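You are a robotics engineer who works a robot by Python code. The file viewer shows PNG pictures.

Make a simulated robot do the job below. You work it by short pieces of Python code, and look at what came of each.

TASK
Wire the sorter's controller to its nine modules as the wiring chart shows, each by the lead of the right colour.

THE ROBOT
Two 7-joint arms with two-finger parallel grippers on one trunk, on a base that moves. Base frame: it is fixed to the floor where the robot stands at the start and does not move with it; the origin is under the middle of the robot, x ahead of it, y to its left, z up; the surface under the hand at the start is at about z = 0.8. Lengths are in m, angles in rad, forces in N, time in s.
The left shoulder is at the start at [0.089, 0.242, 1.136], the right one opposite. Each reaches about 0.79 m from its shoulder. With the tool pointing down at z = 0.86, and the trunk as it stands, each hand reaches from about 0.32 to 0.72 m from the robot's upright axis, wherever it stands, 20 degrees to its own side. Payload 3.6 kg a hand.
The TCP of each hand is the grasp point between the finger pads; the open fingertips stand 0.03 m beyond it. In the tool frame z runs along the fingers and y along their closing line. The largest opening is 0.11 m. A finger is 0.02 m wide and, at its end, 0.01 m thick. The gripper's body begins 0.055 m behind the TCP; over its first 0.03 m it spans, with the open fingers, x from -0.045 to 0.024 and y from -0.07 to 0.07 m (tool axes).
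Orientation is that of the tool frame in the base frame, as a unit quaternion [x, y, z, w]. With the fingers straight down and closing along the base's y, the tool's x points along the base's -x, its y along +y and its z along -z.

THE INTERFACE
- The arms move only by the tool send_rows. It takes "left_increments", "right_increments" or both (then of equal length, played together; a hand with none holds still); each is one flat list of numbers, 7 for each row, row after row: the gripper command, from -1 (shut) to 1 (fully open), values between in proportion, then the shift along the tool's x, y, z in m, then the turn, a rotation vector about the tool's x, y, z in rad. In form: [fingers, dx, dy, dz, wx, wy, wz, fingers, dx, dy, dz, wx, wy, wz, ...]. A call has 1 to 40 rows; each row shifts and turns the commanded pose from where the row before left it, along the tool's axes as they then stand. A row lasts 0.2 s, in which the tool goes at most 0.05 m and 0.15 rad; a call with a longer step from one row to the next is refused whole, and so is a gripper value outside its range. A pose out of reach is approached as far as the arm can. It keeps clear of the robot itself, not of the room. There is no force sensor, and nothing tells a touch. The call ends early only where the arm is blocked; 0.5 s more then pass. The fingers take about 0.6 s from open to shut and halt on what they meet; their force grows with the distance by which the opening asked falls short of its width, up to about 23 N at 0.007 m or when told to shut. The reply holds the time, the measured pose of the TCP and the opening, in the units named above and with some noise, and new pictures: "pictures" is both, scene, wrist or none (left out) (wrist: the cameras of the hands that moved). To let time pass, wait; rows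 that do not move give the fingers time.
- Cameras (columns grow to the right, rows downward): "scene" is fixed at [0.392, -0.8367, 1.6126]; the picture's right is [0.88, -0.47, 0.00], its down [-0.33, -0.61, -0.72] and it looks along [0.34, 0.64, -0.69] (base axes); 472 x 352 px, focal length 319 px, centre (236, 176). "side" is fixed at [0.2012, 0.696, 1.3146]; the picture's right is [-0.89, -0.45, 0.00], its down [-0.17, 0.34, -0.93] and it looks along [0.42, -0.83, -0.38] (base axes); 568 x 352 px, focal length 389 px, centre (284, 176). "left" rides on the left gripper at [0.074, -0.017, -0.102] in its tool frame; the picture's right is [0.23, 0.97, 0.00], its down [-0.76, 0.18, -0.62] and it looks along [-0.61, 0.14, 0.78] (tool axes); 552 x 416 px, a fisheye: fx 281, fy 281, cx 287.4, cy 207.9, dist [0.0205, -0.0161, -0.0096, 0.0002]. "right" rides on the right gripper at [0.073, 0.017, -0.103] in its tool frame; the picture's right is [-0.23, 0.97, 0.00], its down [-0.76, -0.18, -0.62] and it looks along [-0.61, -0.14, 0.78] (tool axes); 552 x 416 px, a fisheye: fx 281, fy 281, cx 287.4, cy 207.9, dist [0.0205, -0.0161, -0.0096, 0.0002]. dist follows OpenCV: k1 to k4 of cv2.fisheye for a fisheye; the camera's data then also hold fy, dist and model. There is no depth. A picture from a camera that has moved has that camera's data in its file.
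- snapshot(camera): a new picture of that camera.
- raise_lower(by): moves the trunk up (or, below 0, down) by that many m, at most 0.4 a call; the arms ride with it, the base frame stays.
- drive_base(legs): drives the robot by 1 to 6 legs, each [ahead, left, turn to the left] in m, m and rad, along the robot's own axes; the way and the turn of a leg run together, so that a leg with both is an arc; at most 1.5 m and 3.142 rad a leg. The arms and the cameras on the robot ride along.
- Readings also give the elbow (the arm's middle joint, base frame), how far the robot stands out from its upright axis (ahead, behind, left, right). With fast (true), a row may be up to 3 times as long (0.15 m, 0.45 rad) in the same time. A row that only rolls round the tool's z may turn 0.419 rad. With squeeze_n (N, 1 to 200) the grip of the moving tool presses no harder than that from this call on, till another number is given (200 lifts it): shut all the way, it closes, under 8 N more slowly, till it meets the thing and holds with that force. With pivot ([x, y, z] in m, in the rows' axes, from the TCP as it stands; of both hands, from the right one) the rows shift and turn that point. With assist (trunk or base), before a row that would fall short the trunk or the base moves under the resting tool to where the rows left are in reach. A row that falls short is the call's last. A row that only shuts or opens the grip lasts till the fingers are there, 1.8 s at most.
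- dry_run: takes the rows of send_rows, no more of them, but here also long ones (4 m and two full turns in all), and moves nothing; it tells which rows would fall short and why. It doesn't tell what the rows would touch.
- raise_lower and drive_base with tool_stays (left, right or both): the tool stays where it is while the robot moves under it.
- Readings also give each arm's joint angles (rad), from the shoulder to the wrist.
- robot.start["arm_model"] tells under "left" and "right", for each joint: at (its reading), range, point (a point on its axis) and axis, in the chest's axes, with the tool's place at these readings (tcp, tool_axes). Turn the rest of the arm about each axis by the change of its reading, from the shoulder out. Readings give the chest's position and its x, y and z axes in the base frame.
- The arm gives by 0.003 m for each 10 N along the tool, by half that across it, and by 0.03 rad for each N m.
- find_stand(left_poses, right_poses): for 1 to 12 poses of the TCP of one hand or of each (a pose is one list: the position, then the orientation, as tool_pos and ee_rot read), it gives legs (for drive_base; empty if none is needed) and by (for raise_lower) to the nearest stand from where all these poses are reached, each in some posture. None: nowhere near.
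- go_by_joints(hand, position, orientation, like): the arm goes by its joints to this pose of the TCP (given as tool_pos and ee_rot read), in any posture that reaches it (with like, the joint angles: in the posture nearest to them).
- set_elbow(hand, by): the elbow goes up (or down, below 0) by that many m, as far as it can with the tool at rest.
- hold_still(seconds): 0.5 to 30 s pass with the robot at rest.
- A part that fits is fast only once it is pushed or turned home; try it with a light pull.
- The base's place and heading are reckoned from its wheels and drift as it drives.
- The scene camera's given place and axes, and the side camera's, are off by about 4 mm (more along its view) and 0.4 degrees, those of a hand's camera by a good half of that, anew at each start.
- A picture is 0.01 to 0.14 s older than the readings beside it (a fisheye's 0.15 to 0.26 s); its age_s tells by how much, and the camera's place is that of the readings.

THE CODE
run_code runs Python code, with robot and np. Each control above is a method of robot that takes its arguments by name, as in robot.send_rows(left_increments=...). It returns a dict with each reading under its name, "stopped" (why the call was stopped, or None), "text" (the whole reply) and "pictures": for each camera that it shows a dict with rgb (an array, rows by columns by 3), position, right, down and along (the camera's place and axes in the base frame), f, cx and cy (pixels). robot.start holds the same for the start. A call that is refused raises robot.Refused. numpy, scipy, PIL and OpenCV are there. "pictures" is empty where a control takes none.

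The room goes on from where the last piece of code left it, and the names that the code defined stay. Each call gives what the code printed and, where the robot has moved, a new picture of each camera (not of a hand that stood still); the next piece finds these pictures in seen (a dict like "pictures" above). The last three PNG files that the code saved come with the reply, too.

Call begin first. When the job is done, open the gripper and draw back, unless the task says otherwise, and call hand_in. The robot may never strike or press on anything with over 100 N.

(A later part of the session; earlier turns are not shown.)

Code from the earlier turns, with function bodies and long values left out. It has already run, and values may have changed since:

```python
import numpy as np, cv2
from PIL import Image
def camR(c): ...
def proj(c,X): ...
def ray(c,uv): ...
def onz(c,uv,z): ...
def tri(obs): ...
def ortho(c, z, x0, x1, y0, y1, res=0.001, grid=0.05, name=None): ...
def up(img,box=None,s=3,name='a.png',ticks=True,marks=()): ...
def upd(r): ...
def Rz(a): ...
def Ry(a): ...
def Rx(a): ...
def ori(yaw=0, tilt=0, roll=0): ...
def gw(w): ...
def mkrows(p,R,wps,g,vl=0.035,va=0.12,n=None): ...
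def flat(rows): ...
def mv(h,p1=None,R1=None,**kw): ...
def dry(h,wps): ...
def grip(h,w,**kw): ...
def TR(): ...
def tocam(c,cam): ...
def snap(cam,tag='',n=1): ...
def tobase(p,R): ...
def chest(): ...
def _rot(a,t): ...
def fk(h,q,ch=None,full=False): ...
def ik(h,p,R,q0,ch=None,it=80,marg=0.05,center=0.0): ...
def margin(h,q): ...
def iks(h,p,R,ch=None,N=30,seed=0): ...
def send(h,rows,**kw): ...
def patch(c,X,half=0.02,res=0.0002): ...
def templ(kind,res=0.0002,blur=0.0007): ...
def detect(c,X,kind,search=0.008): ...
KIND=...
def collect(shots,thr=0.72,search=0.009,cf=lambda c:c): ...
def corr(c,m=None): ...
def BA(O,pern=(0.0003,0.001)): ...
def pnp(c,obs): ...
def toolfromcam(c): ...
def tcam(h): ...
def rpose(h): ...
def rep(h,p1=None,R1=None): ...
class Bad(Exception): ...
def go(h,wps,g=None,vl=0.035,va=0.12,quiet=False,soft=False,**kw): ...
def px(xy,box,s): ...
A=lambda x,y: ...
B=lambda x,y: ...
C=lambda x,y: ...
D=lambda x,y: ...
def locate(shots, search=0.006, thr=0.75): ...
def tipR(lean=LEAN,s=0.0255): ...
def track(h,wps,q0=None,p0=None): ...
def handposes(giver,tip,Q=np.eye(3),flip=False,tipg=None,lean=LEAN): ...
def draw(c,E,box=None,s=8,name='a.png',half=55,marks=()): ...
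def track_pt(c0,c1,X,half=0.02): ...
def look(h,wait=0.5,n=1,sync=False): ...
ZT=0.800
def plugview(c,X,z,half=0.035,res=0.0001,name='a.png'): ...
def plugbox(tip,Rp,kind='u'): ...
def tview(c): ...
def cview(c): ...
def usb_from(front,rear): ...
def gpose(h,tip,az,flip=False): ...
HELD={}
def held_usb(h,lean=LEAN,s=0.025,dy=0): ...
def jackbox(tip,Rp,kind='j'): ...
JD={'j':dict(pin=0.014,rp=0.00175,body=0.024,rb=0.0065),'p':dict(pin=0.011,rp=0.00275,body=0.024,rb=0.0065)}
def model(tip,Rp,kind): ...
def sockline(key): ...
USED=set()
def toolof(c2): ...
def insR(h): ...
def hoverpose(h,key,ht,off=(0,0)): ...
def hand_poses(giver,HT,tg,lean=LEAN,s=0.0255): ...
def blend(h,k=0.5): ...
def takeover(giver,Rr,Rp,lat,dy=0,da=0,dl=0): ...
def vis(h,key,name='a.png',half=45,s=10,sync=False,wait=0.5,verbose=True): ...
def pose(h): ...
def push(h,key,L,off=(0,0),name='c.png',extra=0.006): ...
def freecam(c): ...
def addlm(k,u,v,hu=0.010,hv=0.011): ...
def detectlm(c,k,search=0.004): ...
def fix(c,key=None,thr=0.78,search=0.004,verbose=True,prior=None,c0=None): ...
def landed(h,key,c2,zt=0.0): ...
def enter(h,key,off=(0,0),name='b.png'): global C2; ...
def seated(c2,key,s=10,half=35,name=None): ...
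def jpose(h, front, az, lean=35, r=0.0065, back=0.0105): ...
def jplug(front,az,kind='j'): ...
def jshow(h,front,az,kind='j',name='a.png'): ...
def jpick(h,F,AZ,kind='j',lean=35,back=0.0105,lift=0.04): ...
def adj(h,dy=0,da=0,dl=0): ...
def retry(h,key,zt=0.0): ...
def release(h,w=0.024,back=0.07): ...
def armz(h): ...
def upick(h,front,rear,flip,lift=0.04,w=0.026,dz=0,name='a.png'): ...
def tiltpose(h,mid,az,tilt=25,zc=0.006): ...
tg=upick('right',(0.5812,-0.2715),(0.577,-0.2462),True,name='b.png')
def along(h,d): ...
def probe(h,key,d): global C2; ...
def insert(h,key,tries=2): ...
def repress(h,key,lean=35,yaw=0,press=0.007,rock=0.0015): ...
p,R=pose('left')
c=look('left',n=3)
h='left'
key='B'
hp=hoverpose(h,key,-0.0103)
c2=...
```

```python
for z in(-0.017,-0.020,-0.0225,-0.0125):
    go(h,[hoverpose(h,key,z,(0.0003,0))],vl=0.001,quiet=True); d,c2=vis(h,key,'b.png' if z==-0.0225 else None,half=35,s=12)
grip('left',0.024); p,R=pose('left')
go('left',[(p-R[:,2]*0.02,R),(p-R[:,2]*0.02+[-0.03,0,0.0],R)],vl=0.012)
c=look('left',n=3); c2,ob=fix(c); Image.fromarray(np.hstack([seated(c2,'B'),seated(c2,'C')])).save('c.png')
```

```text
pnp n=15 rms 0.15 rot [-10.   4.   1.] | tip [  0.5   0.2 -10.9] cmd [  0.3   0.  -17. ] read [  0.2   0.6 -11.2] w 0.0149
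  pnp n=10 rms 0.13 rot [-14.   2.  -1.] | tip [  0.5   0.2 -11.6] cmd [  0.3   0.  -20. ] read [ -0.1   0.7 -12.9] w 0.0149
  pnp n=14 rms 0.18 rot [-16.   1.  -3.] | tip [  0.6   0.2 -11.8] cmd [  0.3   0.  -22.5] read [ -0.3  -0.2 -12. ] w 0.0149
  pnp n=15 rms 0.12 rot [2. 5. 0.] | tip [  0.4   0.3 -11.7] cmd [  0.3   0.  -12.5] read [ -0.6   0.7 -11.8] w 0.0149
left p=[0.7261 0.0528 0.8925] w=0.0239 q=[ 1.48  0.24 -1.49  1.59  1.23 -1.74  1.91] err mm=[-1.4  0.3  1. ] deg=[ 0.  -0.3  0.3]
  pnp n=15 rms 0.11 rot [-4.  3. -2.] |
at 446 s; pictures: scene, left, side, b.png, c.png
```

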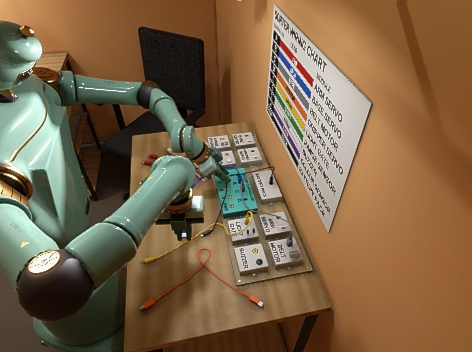

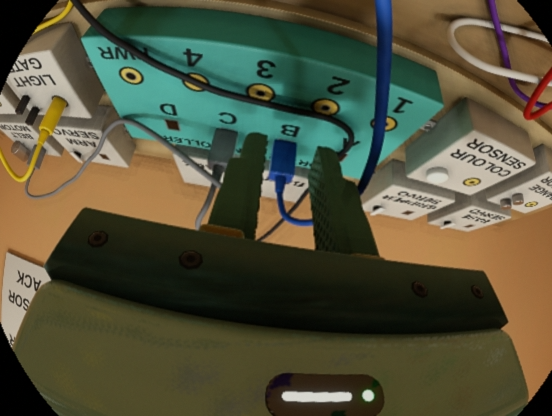

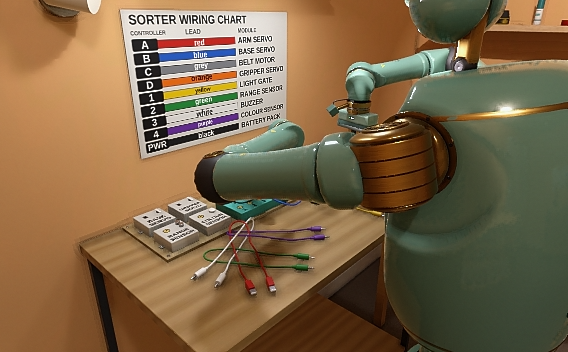

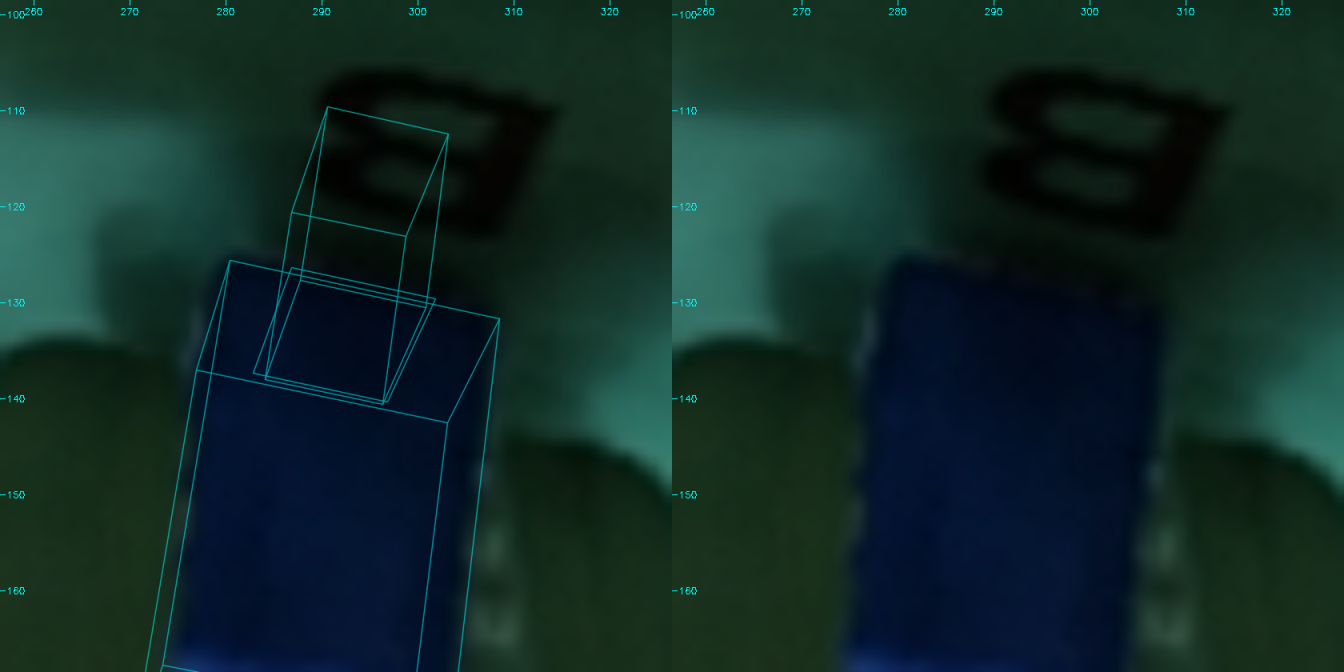

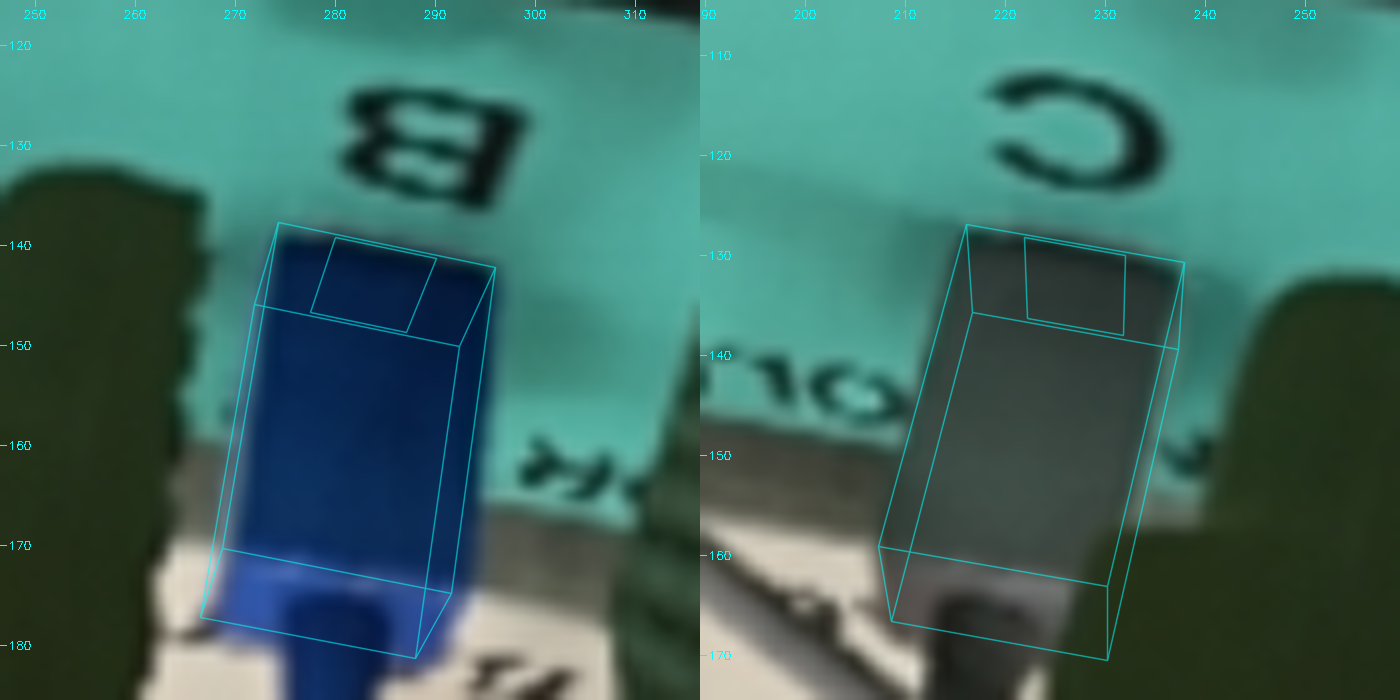

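```python
HELD.pop('left',None)
p,R=pose('left'); go('left',[(p+[-0.03,0.01,0.07],R)],vl=0.02,quiet=True); grip('left',0.034)
HT=np.array([0.61,-0.02,0.97])
G,Rr,Rp,lat=hand_poses('right',HT,tg)
pre=(Rr[0]+0.055*lat-0.004*Rp[:,0],Rr[1])
go('left',[([0.60,0.16,1.04],ori(-20,30)),(pre[0]+[-0.02,0.04,0],pre[1])])
go('right',[G],vl=0.025,va=0.09); blend('right'); go('right',[G],quiet=True)
go('left',[pre]); blend('left')
cl=cview(look('left',n=2)); draw(cl,plugbox(HT,Rp),name='a.png',half=60,s=7)
```

```text
left p=[0.5539 0.0835 1.0236] w=0.0338 q=[ 1.36  0.77 -1.03  2.22  1.94 -1.32  1.57] err mm=[-2.2 -0.9  0.2] deg=[-0.2 -0.2  0.3]
right p=[ 0.6082 -0.0347  0.9892] w=0.0119 q=[ 1.74  0.87 -1.57  2.08 -1.73  0.91 -0.04] err mm=[-0.4 -1.8 -1.5] deg=[ 0.1 -0.1  0.3]
  blend right [ 0.2 -1.2 -0.4] [1.4 1.2 5. ]
left p=[0.5751 0.0431 1.0216] w=0.0338 q=[ 1.38  0.61 -1.06  2.1   1.88 -1.35  1.61] err mm=[-1.1 -1.2 -1.8] deg=[-0.  -0.1  0. ]
  blend left [-1.2 -1.8 -1.8] [-2.9 -2.1  5.6]
at 458 s; pictures: scene, right, left, side, a.png
```

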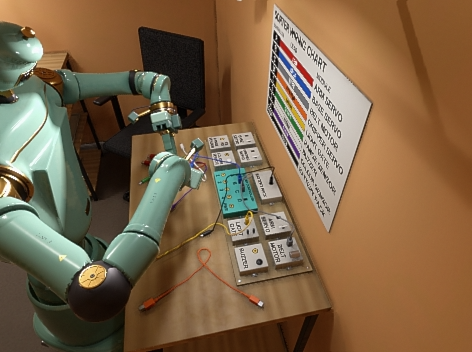

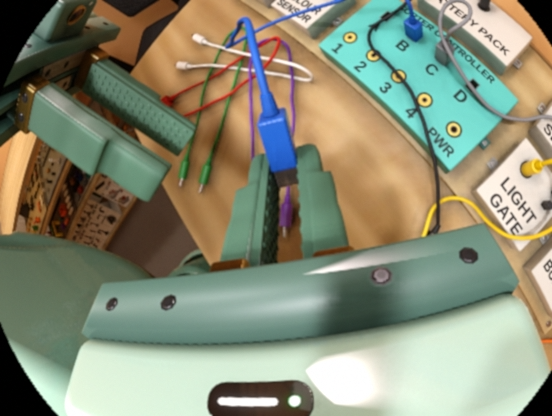

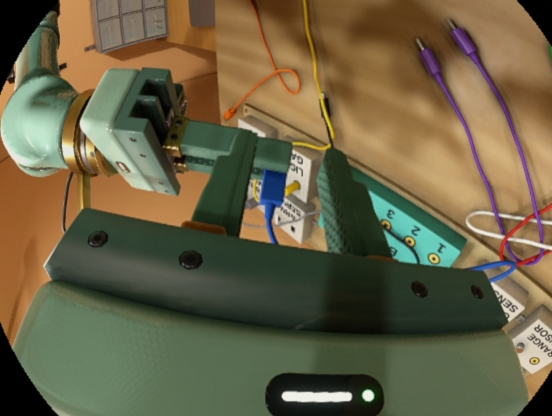

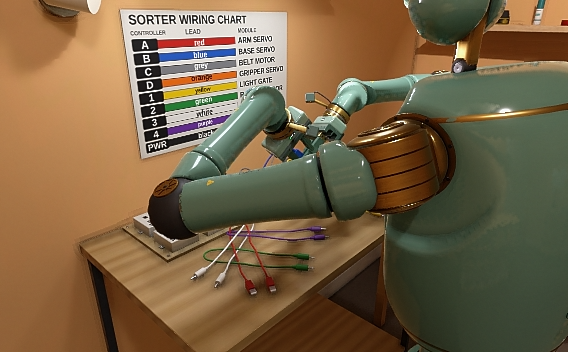

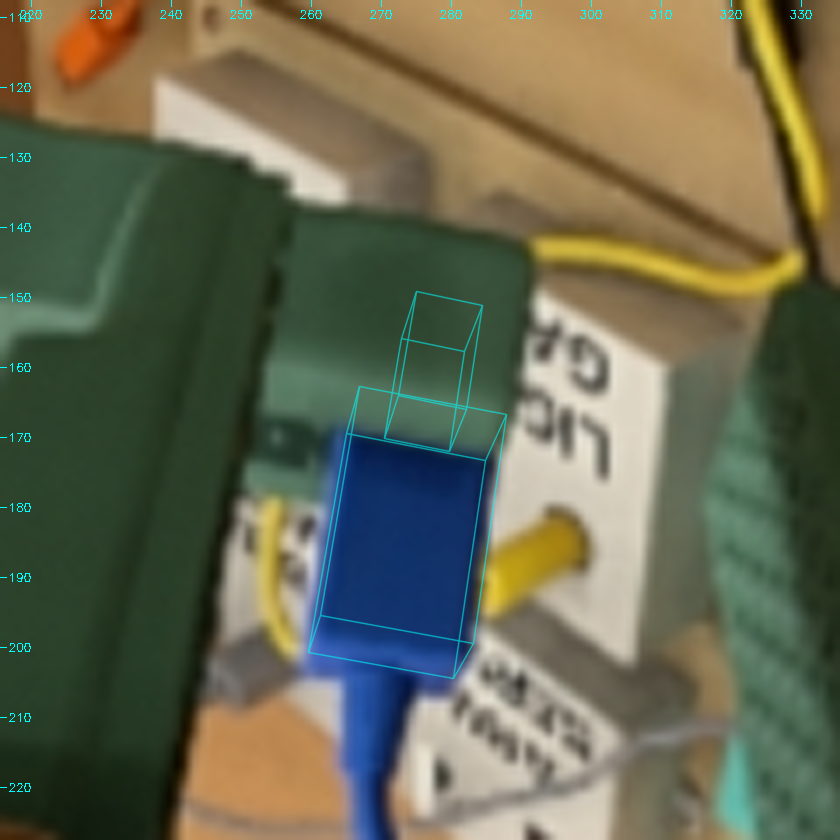

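```python
cr,cg=takeover('right',Rr,Rp,lat,dy=-0.0017,da=-0.0008)
import shutil; shutil.copy('a.png','b.png')
adj('left',dy=-0.0005,da=0.0006)
go('right',[([0.54,-0.24,1.02],ori(-120,0))])
hp=hoverpose('left','base',0.025)
wp=[([0.70,0.16,1.02],hp[1]),(hp[0]+[-0.04,-0.02,0.06],hp[1]),hp]
print(dry('left',wp)); go('left',wp,vl=0.025,va=0.09)
d,c2=vis('left','base',half=60,s=8,sync=True)
```

```text
receiver width 0.0152
right p=[ 0.5404 -0.2404  1.0198] w=0.0302 q=[ 2.2   1.13 -1.83  2.18 -1.96  1.92 -0.64] err mm=[ 0.4 -0.4 -0.2] deg=[ 0.3  0.2 -0.4]
every row is in reach
left p=[0.8542 0.3071 0.9149] w=0.0152 q=[ 1.47  0.62 -1.25  1.22  1.32 -1.3   0.99] err mm=[ 0.3 -0.   1.3] deg=[ 0.  -0.   0.2]
  pnp n=2 rms 0.05 rot [-0.  2. -0.] | tip [ 2.1  0.4 26.3] cmd [ 0.  0. 25.] read [ 1.   1.3 26.9] w 0.0152
at 472 s; pictures: scene, right, left, side, b.png, a.png
```

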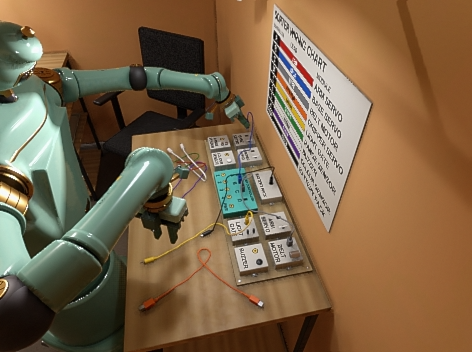

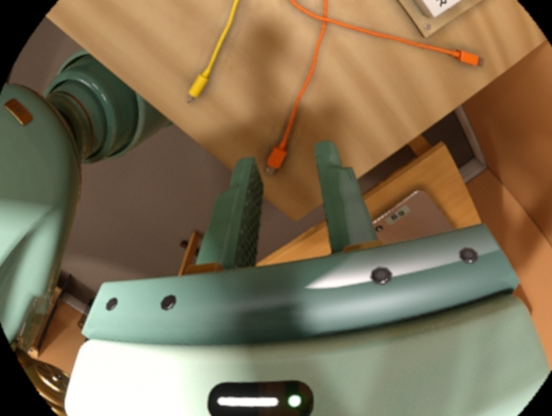

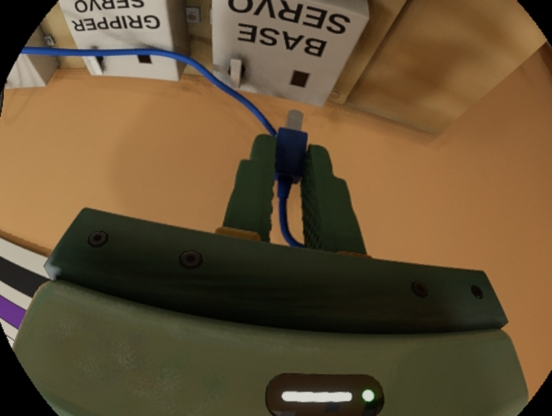

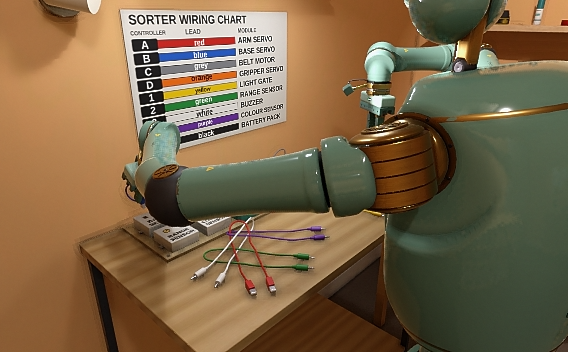

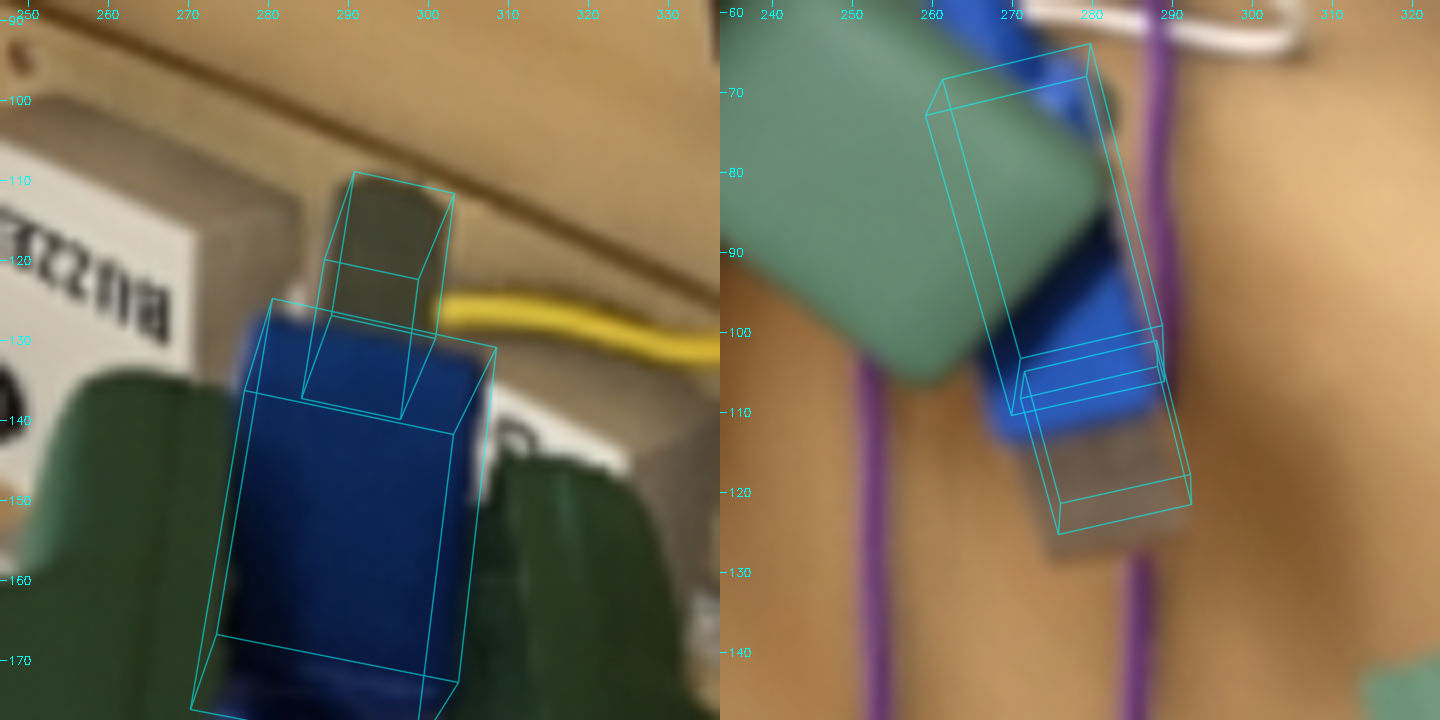

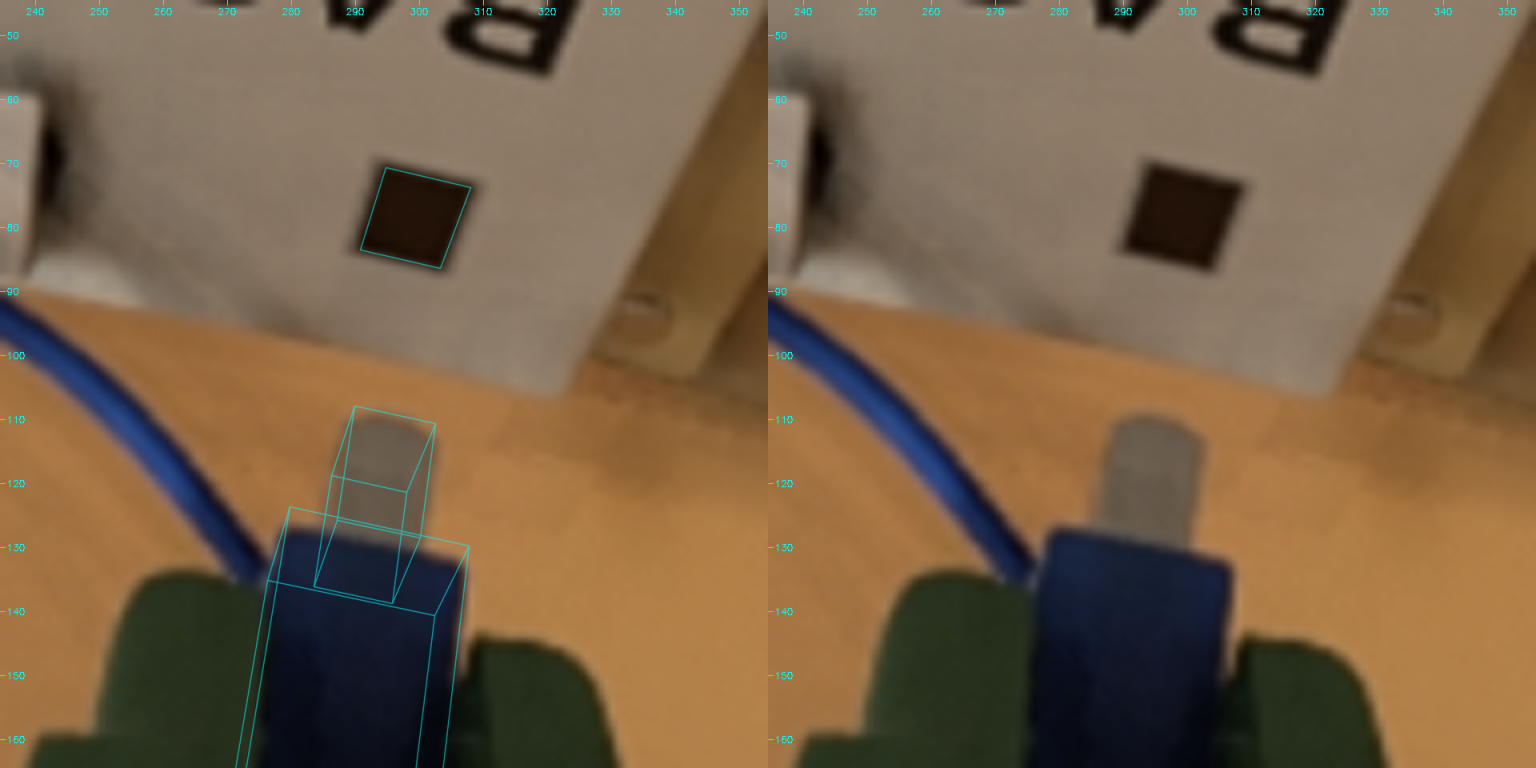

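```python
def push(h,key,L,off=(0,0),name='c.png',extra=0.008):
    for z in[-0.009,-L-0.001,-L-0.005,-L-extra]:
        go(h,[hoverpose(h,key,z,off)],vl=0.0012,quiet=True)
        d,c2=vis(h,key,None)
        if d[2]-z>0.007 and d[2]>-L+0.0025:
            print('STUCK'); go(h,[hoverpose(h,key,d[2],off)],vl=0.002,quiet=True); vis(h,key,name); return False
        off=(0.7*d[0],0.7*d[1])
    dd=d[2]
    go(h,[hoverpose(h,key,dd+0.0016,off)],vl=0.002,quiet=True); d,c2=vis(h,key,None)
    go(h,[hoverpose(h,key,dd-0.008,off)],vl=0.002,quiet=True); d3,c2=vis(h,key,name,half=40,s=10)
    go(h,[hoverpose(h,key,dd-0.0005,off)],vl=0.002,quiet=True)
    b=-insR(h)[:,2]; b[2]=0; b/=np.linalg.norm(b); true=d3[2]-0.7*(d3@b)
    print('pushed to %.1f, light pull %.1f, pressed again %.1f, corrected depth %.1f'%(dd*1000,d[2]*1000,d3[2]*1000,true*1000)); return true<-L+0.001
adj('left',dy=-0.0002,da=-0.0016); along('left',-0.0005)
ok=insert('left','base'); print(ok)
```

```text
pnp n=4 rms 0.01 rot [ 1. -0. -1.] | tip [-1.1 -1.4  4.2] cmd [0. 0. 4.] read [-2.5 -0.4  3.6] w 0.0152
  pnp n=4 rms 0.03 rot [ 0. -0. -1.] | tip [-0.4 -0.   3.4] cmd [0. 0. 3.] read [-1.7  0.3  3.5] w 0.0152
  pnp n=4 rms 0.02 rot [ 0. -0. -1.] | tip [-0.1 -0.3 -2.6] cmd [ 0.   0.  -4.5] read [-1.1 -0.9 -2.7] w 0.0152
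  pnp n=5 rms 0.15 rot [ 2.  1. -1.] | tip [-0.2 -0.3 -4.9] cmd [ 0.  0. -7.] read [-1.8 -0.3 -5.5] w 0.0152
  pnp n=5 rms 0.16 rot [ 1.  1. -1.] | tip [-0.2 -0.3 -5.7] cmd [ 0.  0. -9.] read [-1.9  0.9 -4.8] w 0.0152
  pnp n=5 rms 0.15 rot [-1.  1. -2.] | tip [-0.2 -0.3 -9.3] cmd [ -0.1  -0.2 -13. ] read [-2.6 -0.5 -9.6] w 0.0152
  pnp n=5 rms 0.14 rot [-1.  0. -1.] | tip [ -0.2  -0.3 -11.7] cmd [ -0.2  -0.2 -17. ] read [  0.5  -0.5 -11.3] w 0.0152
  pnp n=5 rms 0.18 rot [-2.  0. -2.] | tip [ -0.1  -0.4 -11.9] cmd [ -0.1  -0.2 -20. ] read [ -1.4   0.  -12.4] w 0.0152
  pnp n=5 rms 0.16 rot [5. 2. 1.] | tip [ -0.3  -0.3 -11.4] cmd [ -0.1  -0.3 -10.3] read [ -1.3  -1.  -11.6] w 0.0152
  pnp n=5 rms 0.14 rot [-1.  1. -1.] | tip [ -0.1  -0.4 -11.8] cmd [ -0.1  -0.3 -19.9] read [ -1.1  -0.1 -12. ] w 0.0152
pushed to -11.9, light pull -11.4, pressed again -11.8, corrected depth -11.8
True
at 488 s; pictures: scene, left, side, b.png, c.png
```

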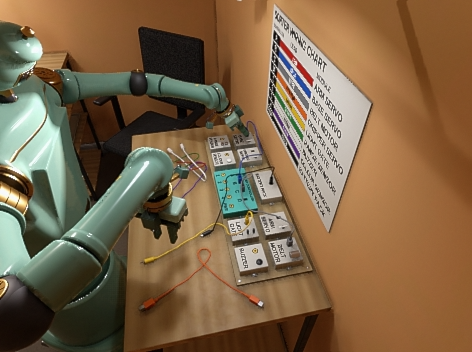

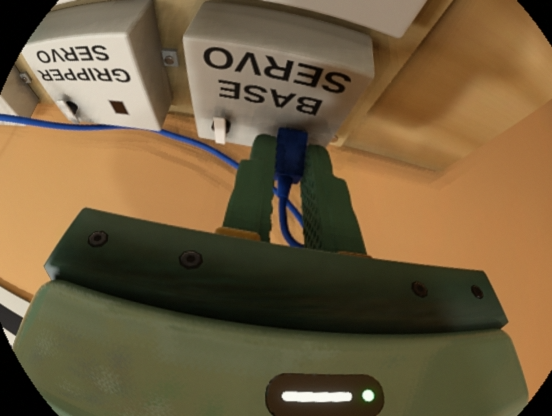

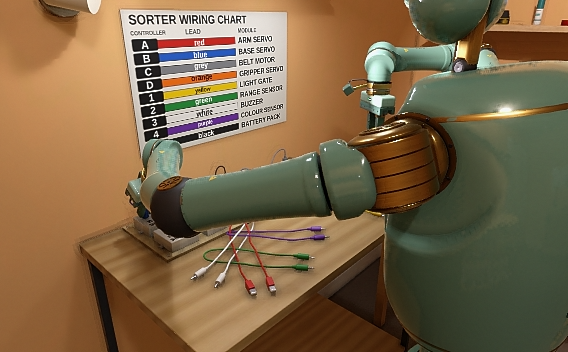

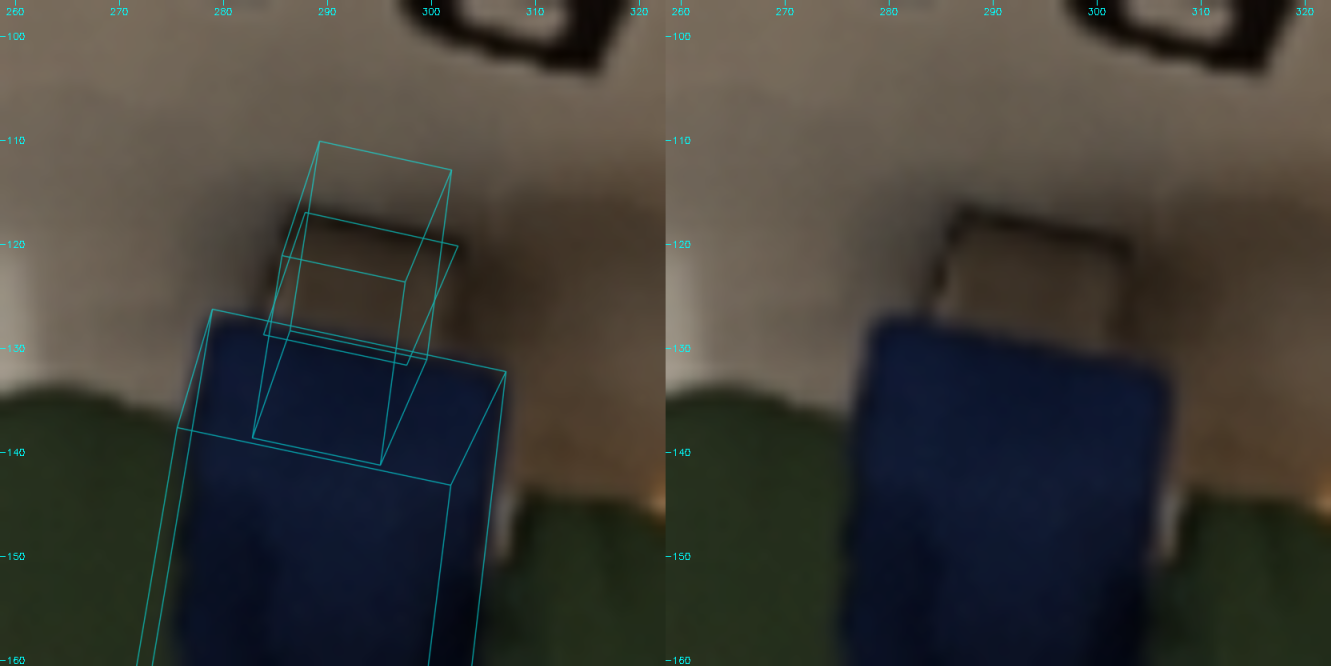

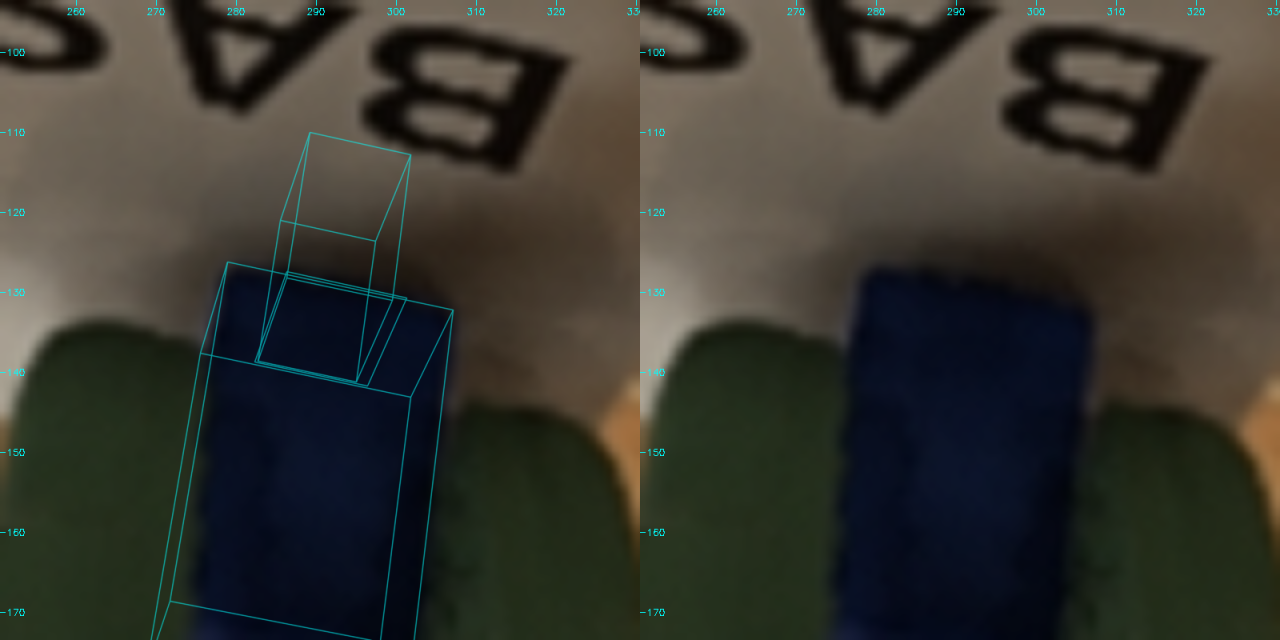

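```python
def done(h,key,w=0.024,name='b.png'):
    release(h,w); USED.add(key); HELD.pop(h,None)
    c=look(h,n=2); c2,ob=fix(c); seated(c2,key,name=name); return c2
done('left','base')
go('left',[([0.70,0.16,1.02],ori(0,20))]); grip('left',0.11)
c=look('left',n=2); up(c,(0,0,552,260),2.5,'c.png')
tip,az=np.array([0.755,-0.367,0.8075]),316
p,RG,_,_=gpose('right',tip,az,True); wp=[([0.66,-0.32,0.96],ori(-70,0)),(p+[0,0,0.05],RG)]
print(dry('right',wp+[(p,RG)]))
grip('right',0.06); go('right',wp); blend('right')
c=cview(look('right',n=2)); plugview(c,[0.74,-0.35],ZT+0.015,0.035)
```

```text
pnp n=6 rms 0.07 rot [ 4. -3.  4.] |left p=[0.6982 0.1598 1.0178] w=0.0241 q=[ 1.77  0.54 -1.39  1.75  1.93 -1.98  1.83] err mm=[-1.8 -0.2 -2.2] deg=[ 0.  -0.  -0.3]
every row is in reach
right p=[ 0.7498 -0.363   0.8819] w=0.0599 q=[ 1.84  0.74 -2.    1.   -1.76  1.53 -2.61] err mm=[-0.6  0.2  0.7] deg=[0.1 0.1 0.1]
  blend right [-0.4  0.7  1.1] [-0.4 -2.8 -4. ]
at 499 s; pictures: scene, right, left, side, b.png, c.png, a.png
```

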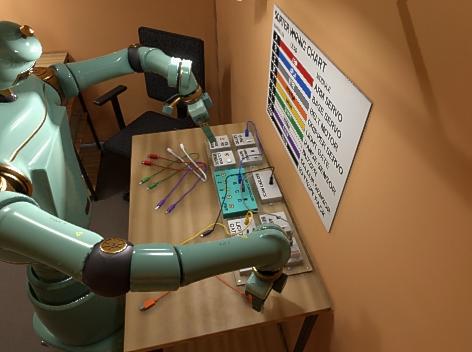

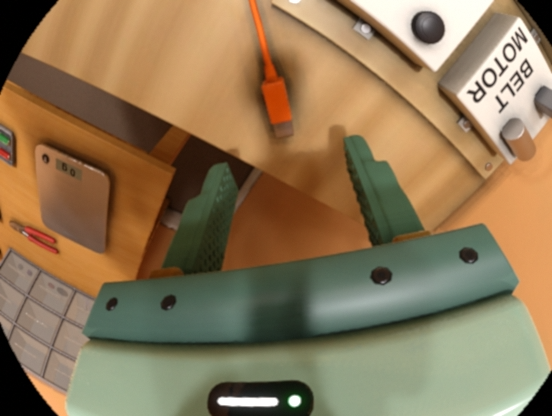

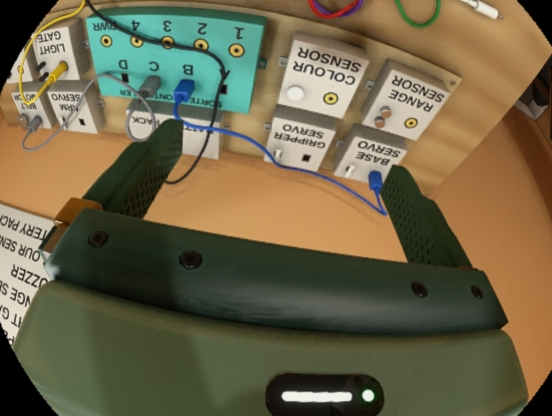

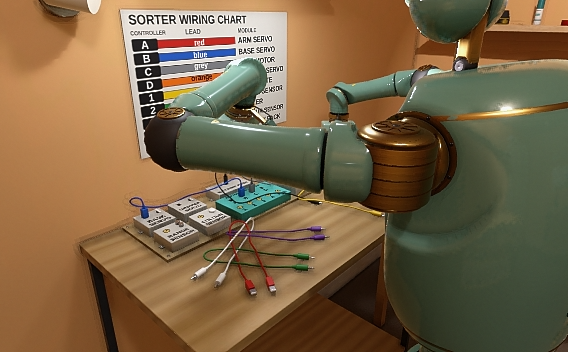

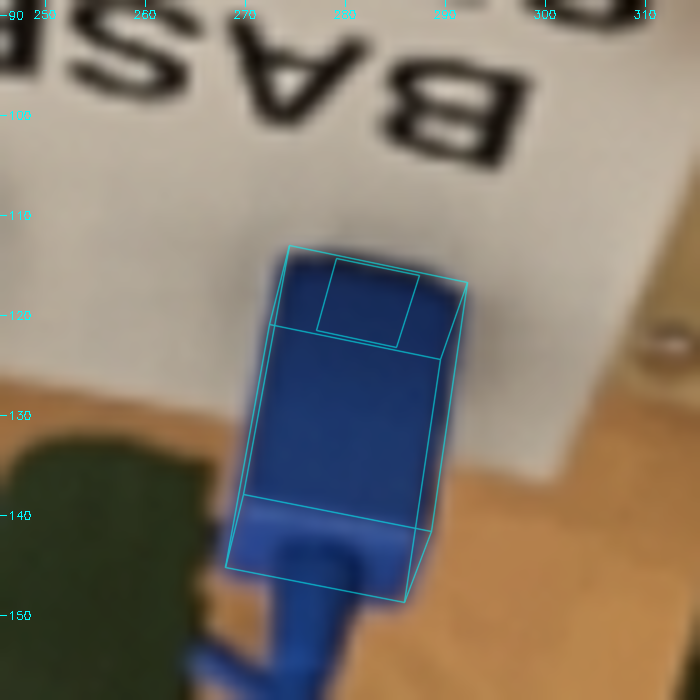

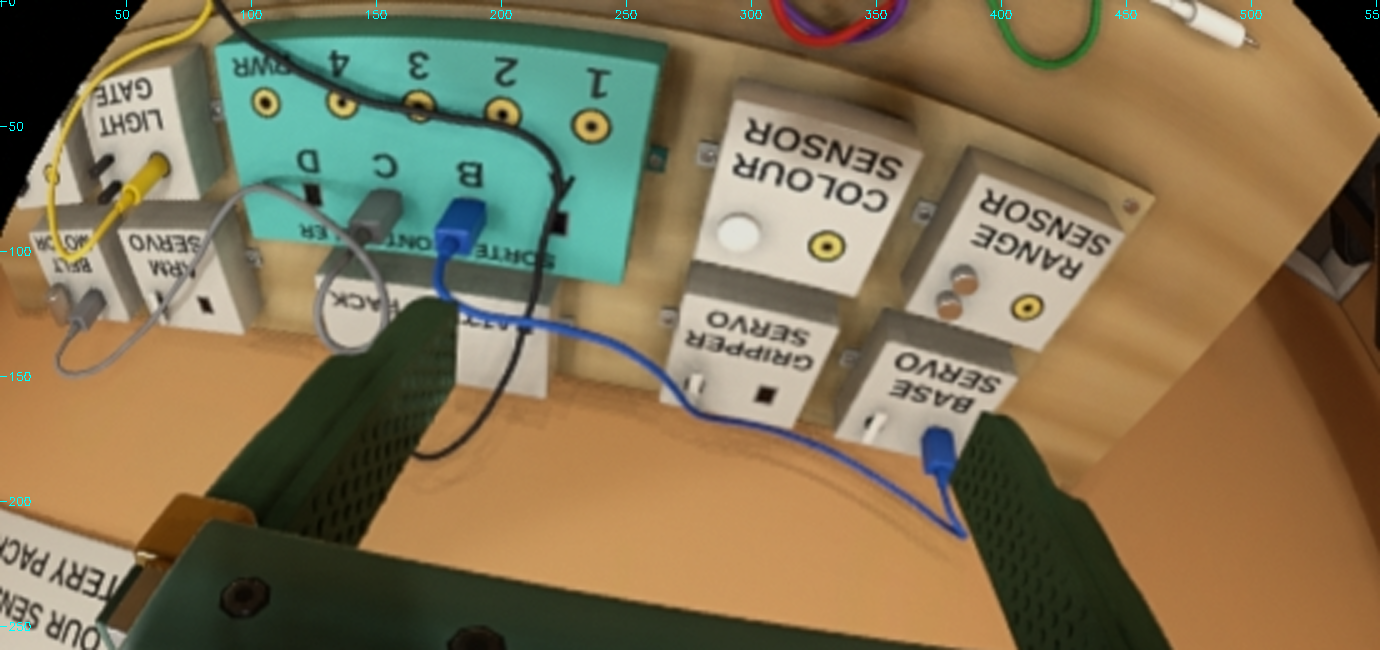

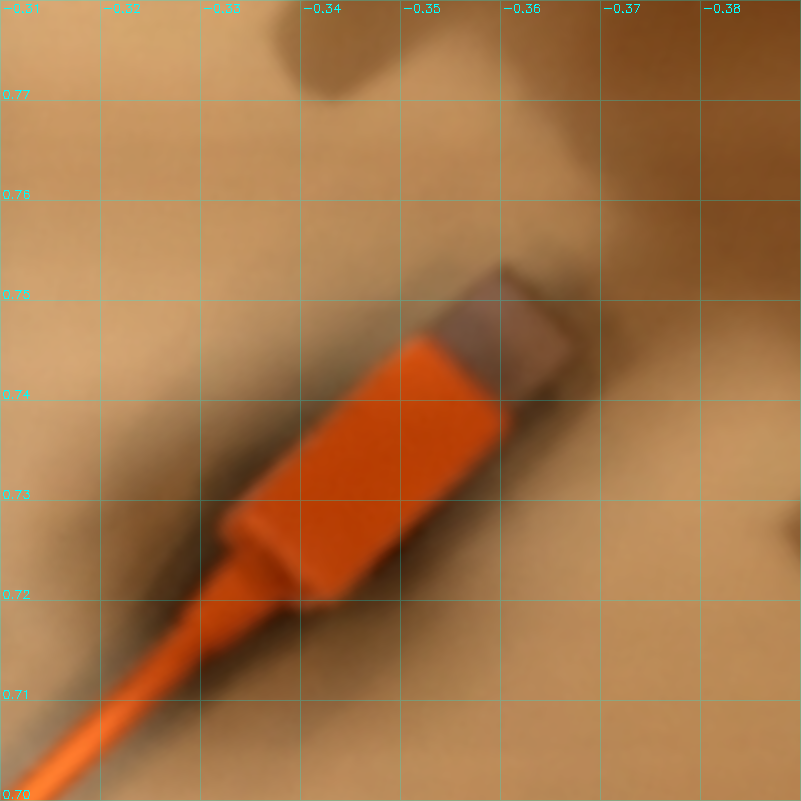

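```python
tg=upick('right',(0.742,-0.3565),(0.7245,-0.3385),True)
print(tg)
```

```text
az -45.80692945510238
at pick [-0.8  2.3 -1.4] [-0.6 -0.7 -0.8]
width 0.0122
[-0.006   0.0004  0.0237]
at 505 s; pictures: scene, right, side, a.png
```

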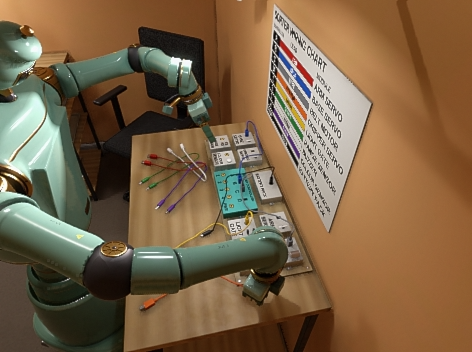

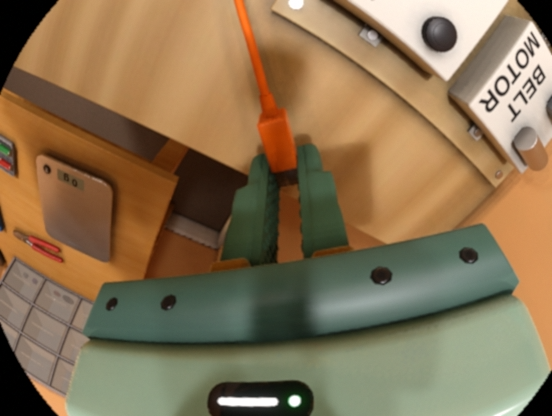

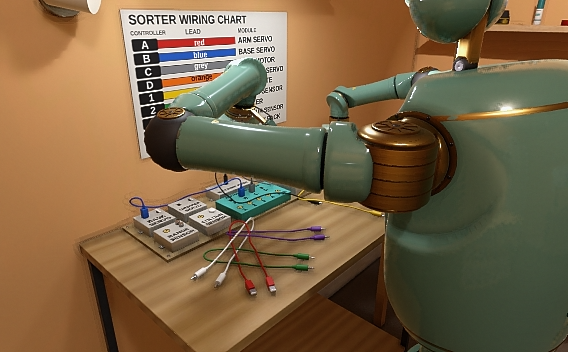

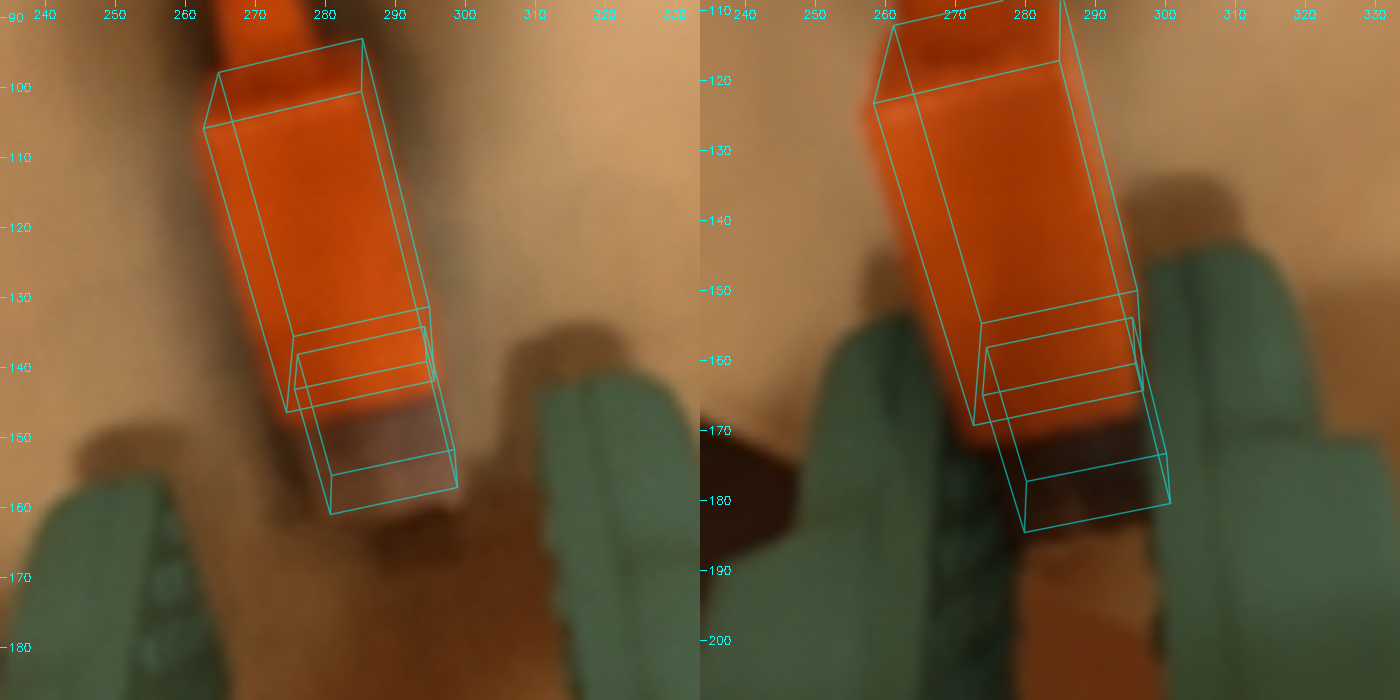

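```python
tg=tg+np.array([-0.0008,0,0])
HT=np.array([0.61,-0.06,0.97])
G,Rr,Rp,lat=hand_poses('right',HT,tg)
pre=(Rr[0]+0.055*lat-0.004*Rp[:,0],Rr[1])
p,R=pose('right'); print(p,G[0],pre[0],pose('left')[0])
print(np.round(G[1],2)); print(np.round(R,2))
w1=[(p+[-0.03,0.02,0.07],R),(G[0]+[0,-0.08,0],G[1]),G]
print(dry('right',w1))
w2=[(np.array([0.58,0.16,1.03]),ori(-20,30)),(pre[0]+[-0.02,0.04,0],pre[1]),pre]
print(dry('left',w2))
```

```text
[ 0.7457 -0.3609  0.8712] [ 0.6091 -0.0724  0.9913] [0.5761 0.0043 1.0234] [0.7  0.16 1.02]
[[ 0.5   0.85  0.18]
 [ 0.55 -0.48  0.68]
 [ 0.66 -0.24 -0.71]]
[[-0.7   0.72  0.  ]
 [ 0.72  0.7   0.  ]
 [ 0.    0.   -1.  ]]
every row is in reach
every row is in reach
at 505 s; pictures: scene, side
```

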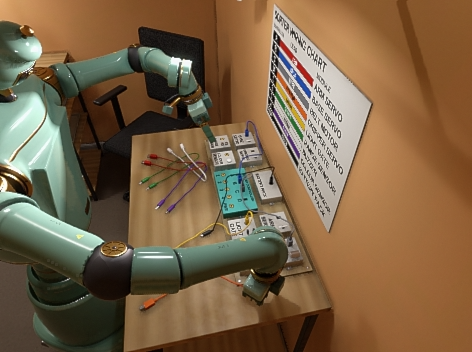

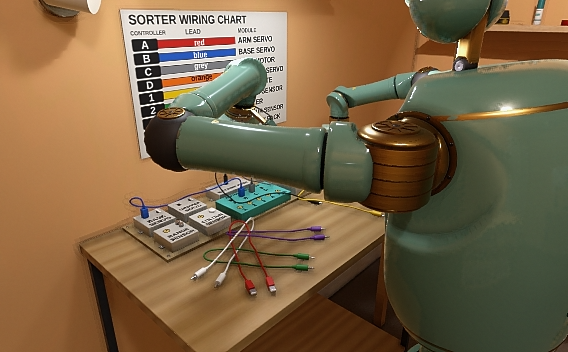

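```python
go('right',w1); blend('right'); go('right',[G],quiet=True)
grip('left',0.034); go('left',w2); blend('left'); go('left',[pre],quiet=True)
c=cview(look('left',n=2)); cg=look('right',n=2)
A_=draw(c,plugbox(HT,Rp),None,7,None,50); B_=draw(tview(cg),plugbox(tg,G[1].T@Rp),None,7,None,50)
Image.fromarray(np.hstack([A_,B_])).save('a.png')
```

```text
right p=[ 0.6084 -0.0704  0.9894] w=0.0122 q=[ 1.82  0.98 -1.69  2.09 -1.58  0.85 -0.18] err mm=[-0.7  2.  -1.9] deg=[ 0.1  0.2 -0.2]
  blend right [-0.3  0.5 -2.2] [ 0.4  4.  -1.2]
left p=[0.5739 0.0045 1.0214] w=0.0339 q=[ 1.42  0.5  -1.12  2.05  1.81 -1.34  1.67] err mm=[-2.2  0.2 -2. ] deg=[0.2 0.1 0. ]
  blend left [-3.   0.9 -2.2] [2.5 0.4 0.9]
at 517 s; pictures: scene, right, left, side, a.png
```

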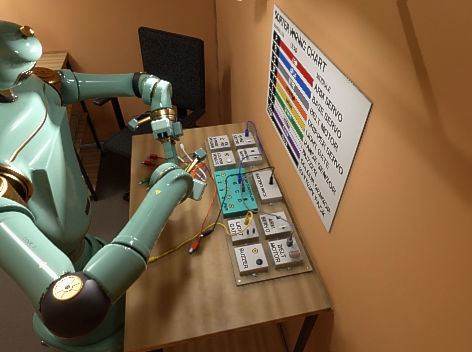

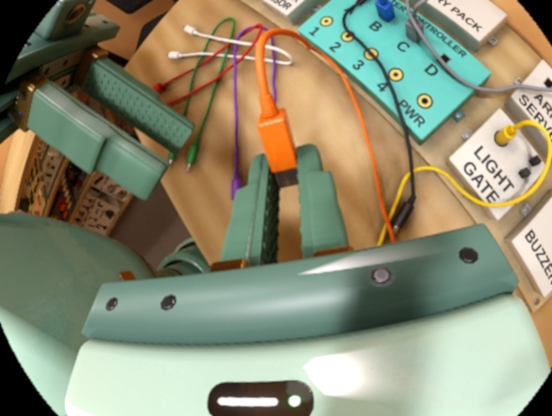

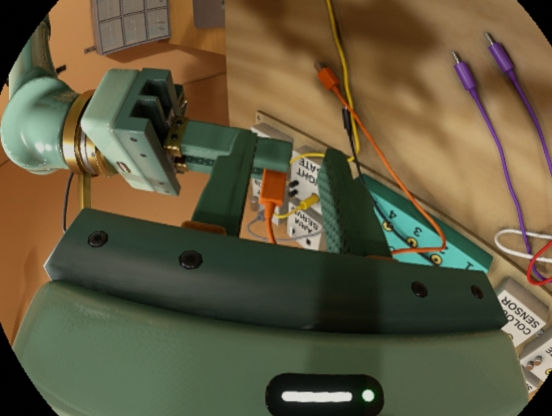

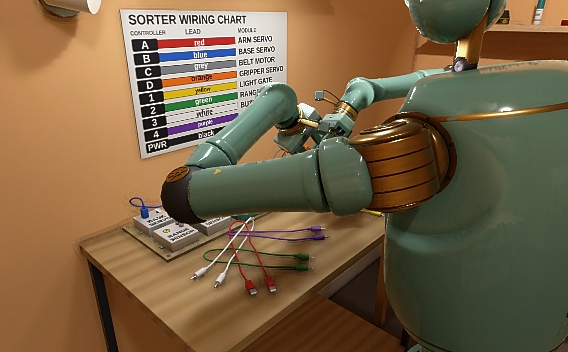

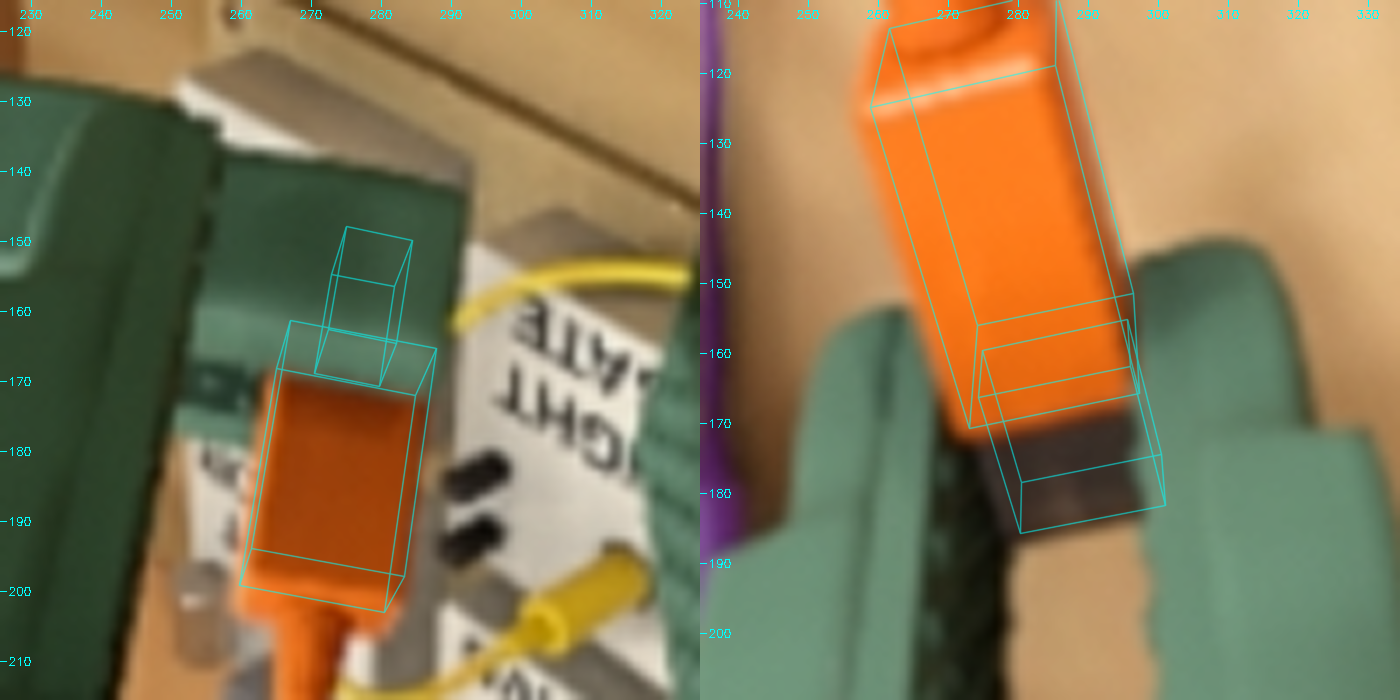

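```python
cr,cg=takeover('right',Rr,Rp,lat,-0.001,-0.0016)
```

```text
receiver width 0.0152
at 523 s; pictures: scene, right, left, side, a.png
```

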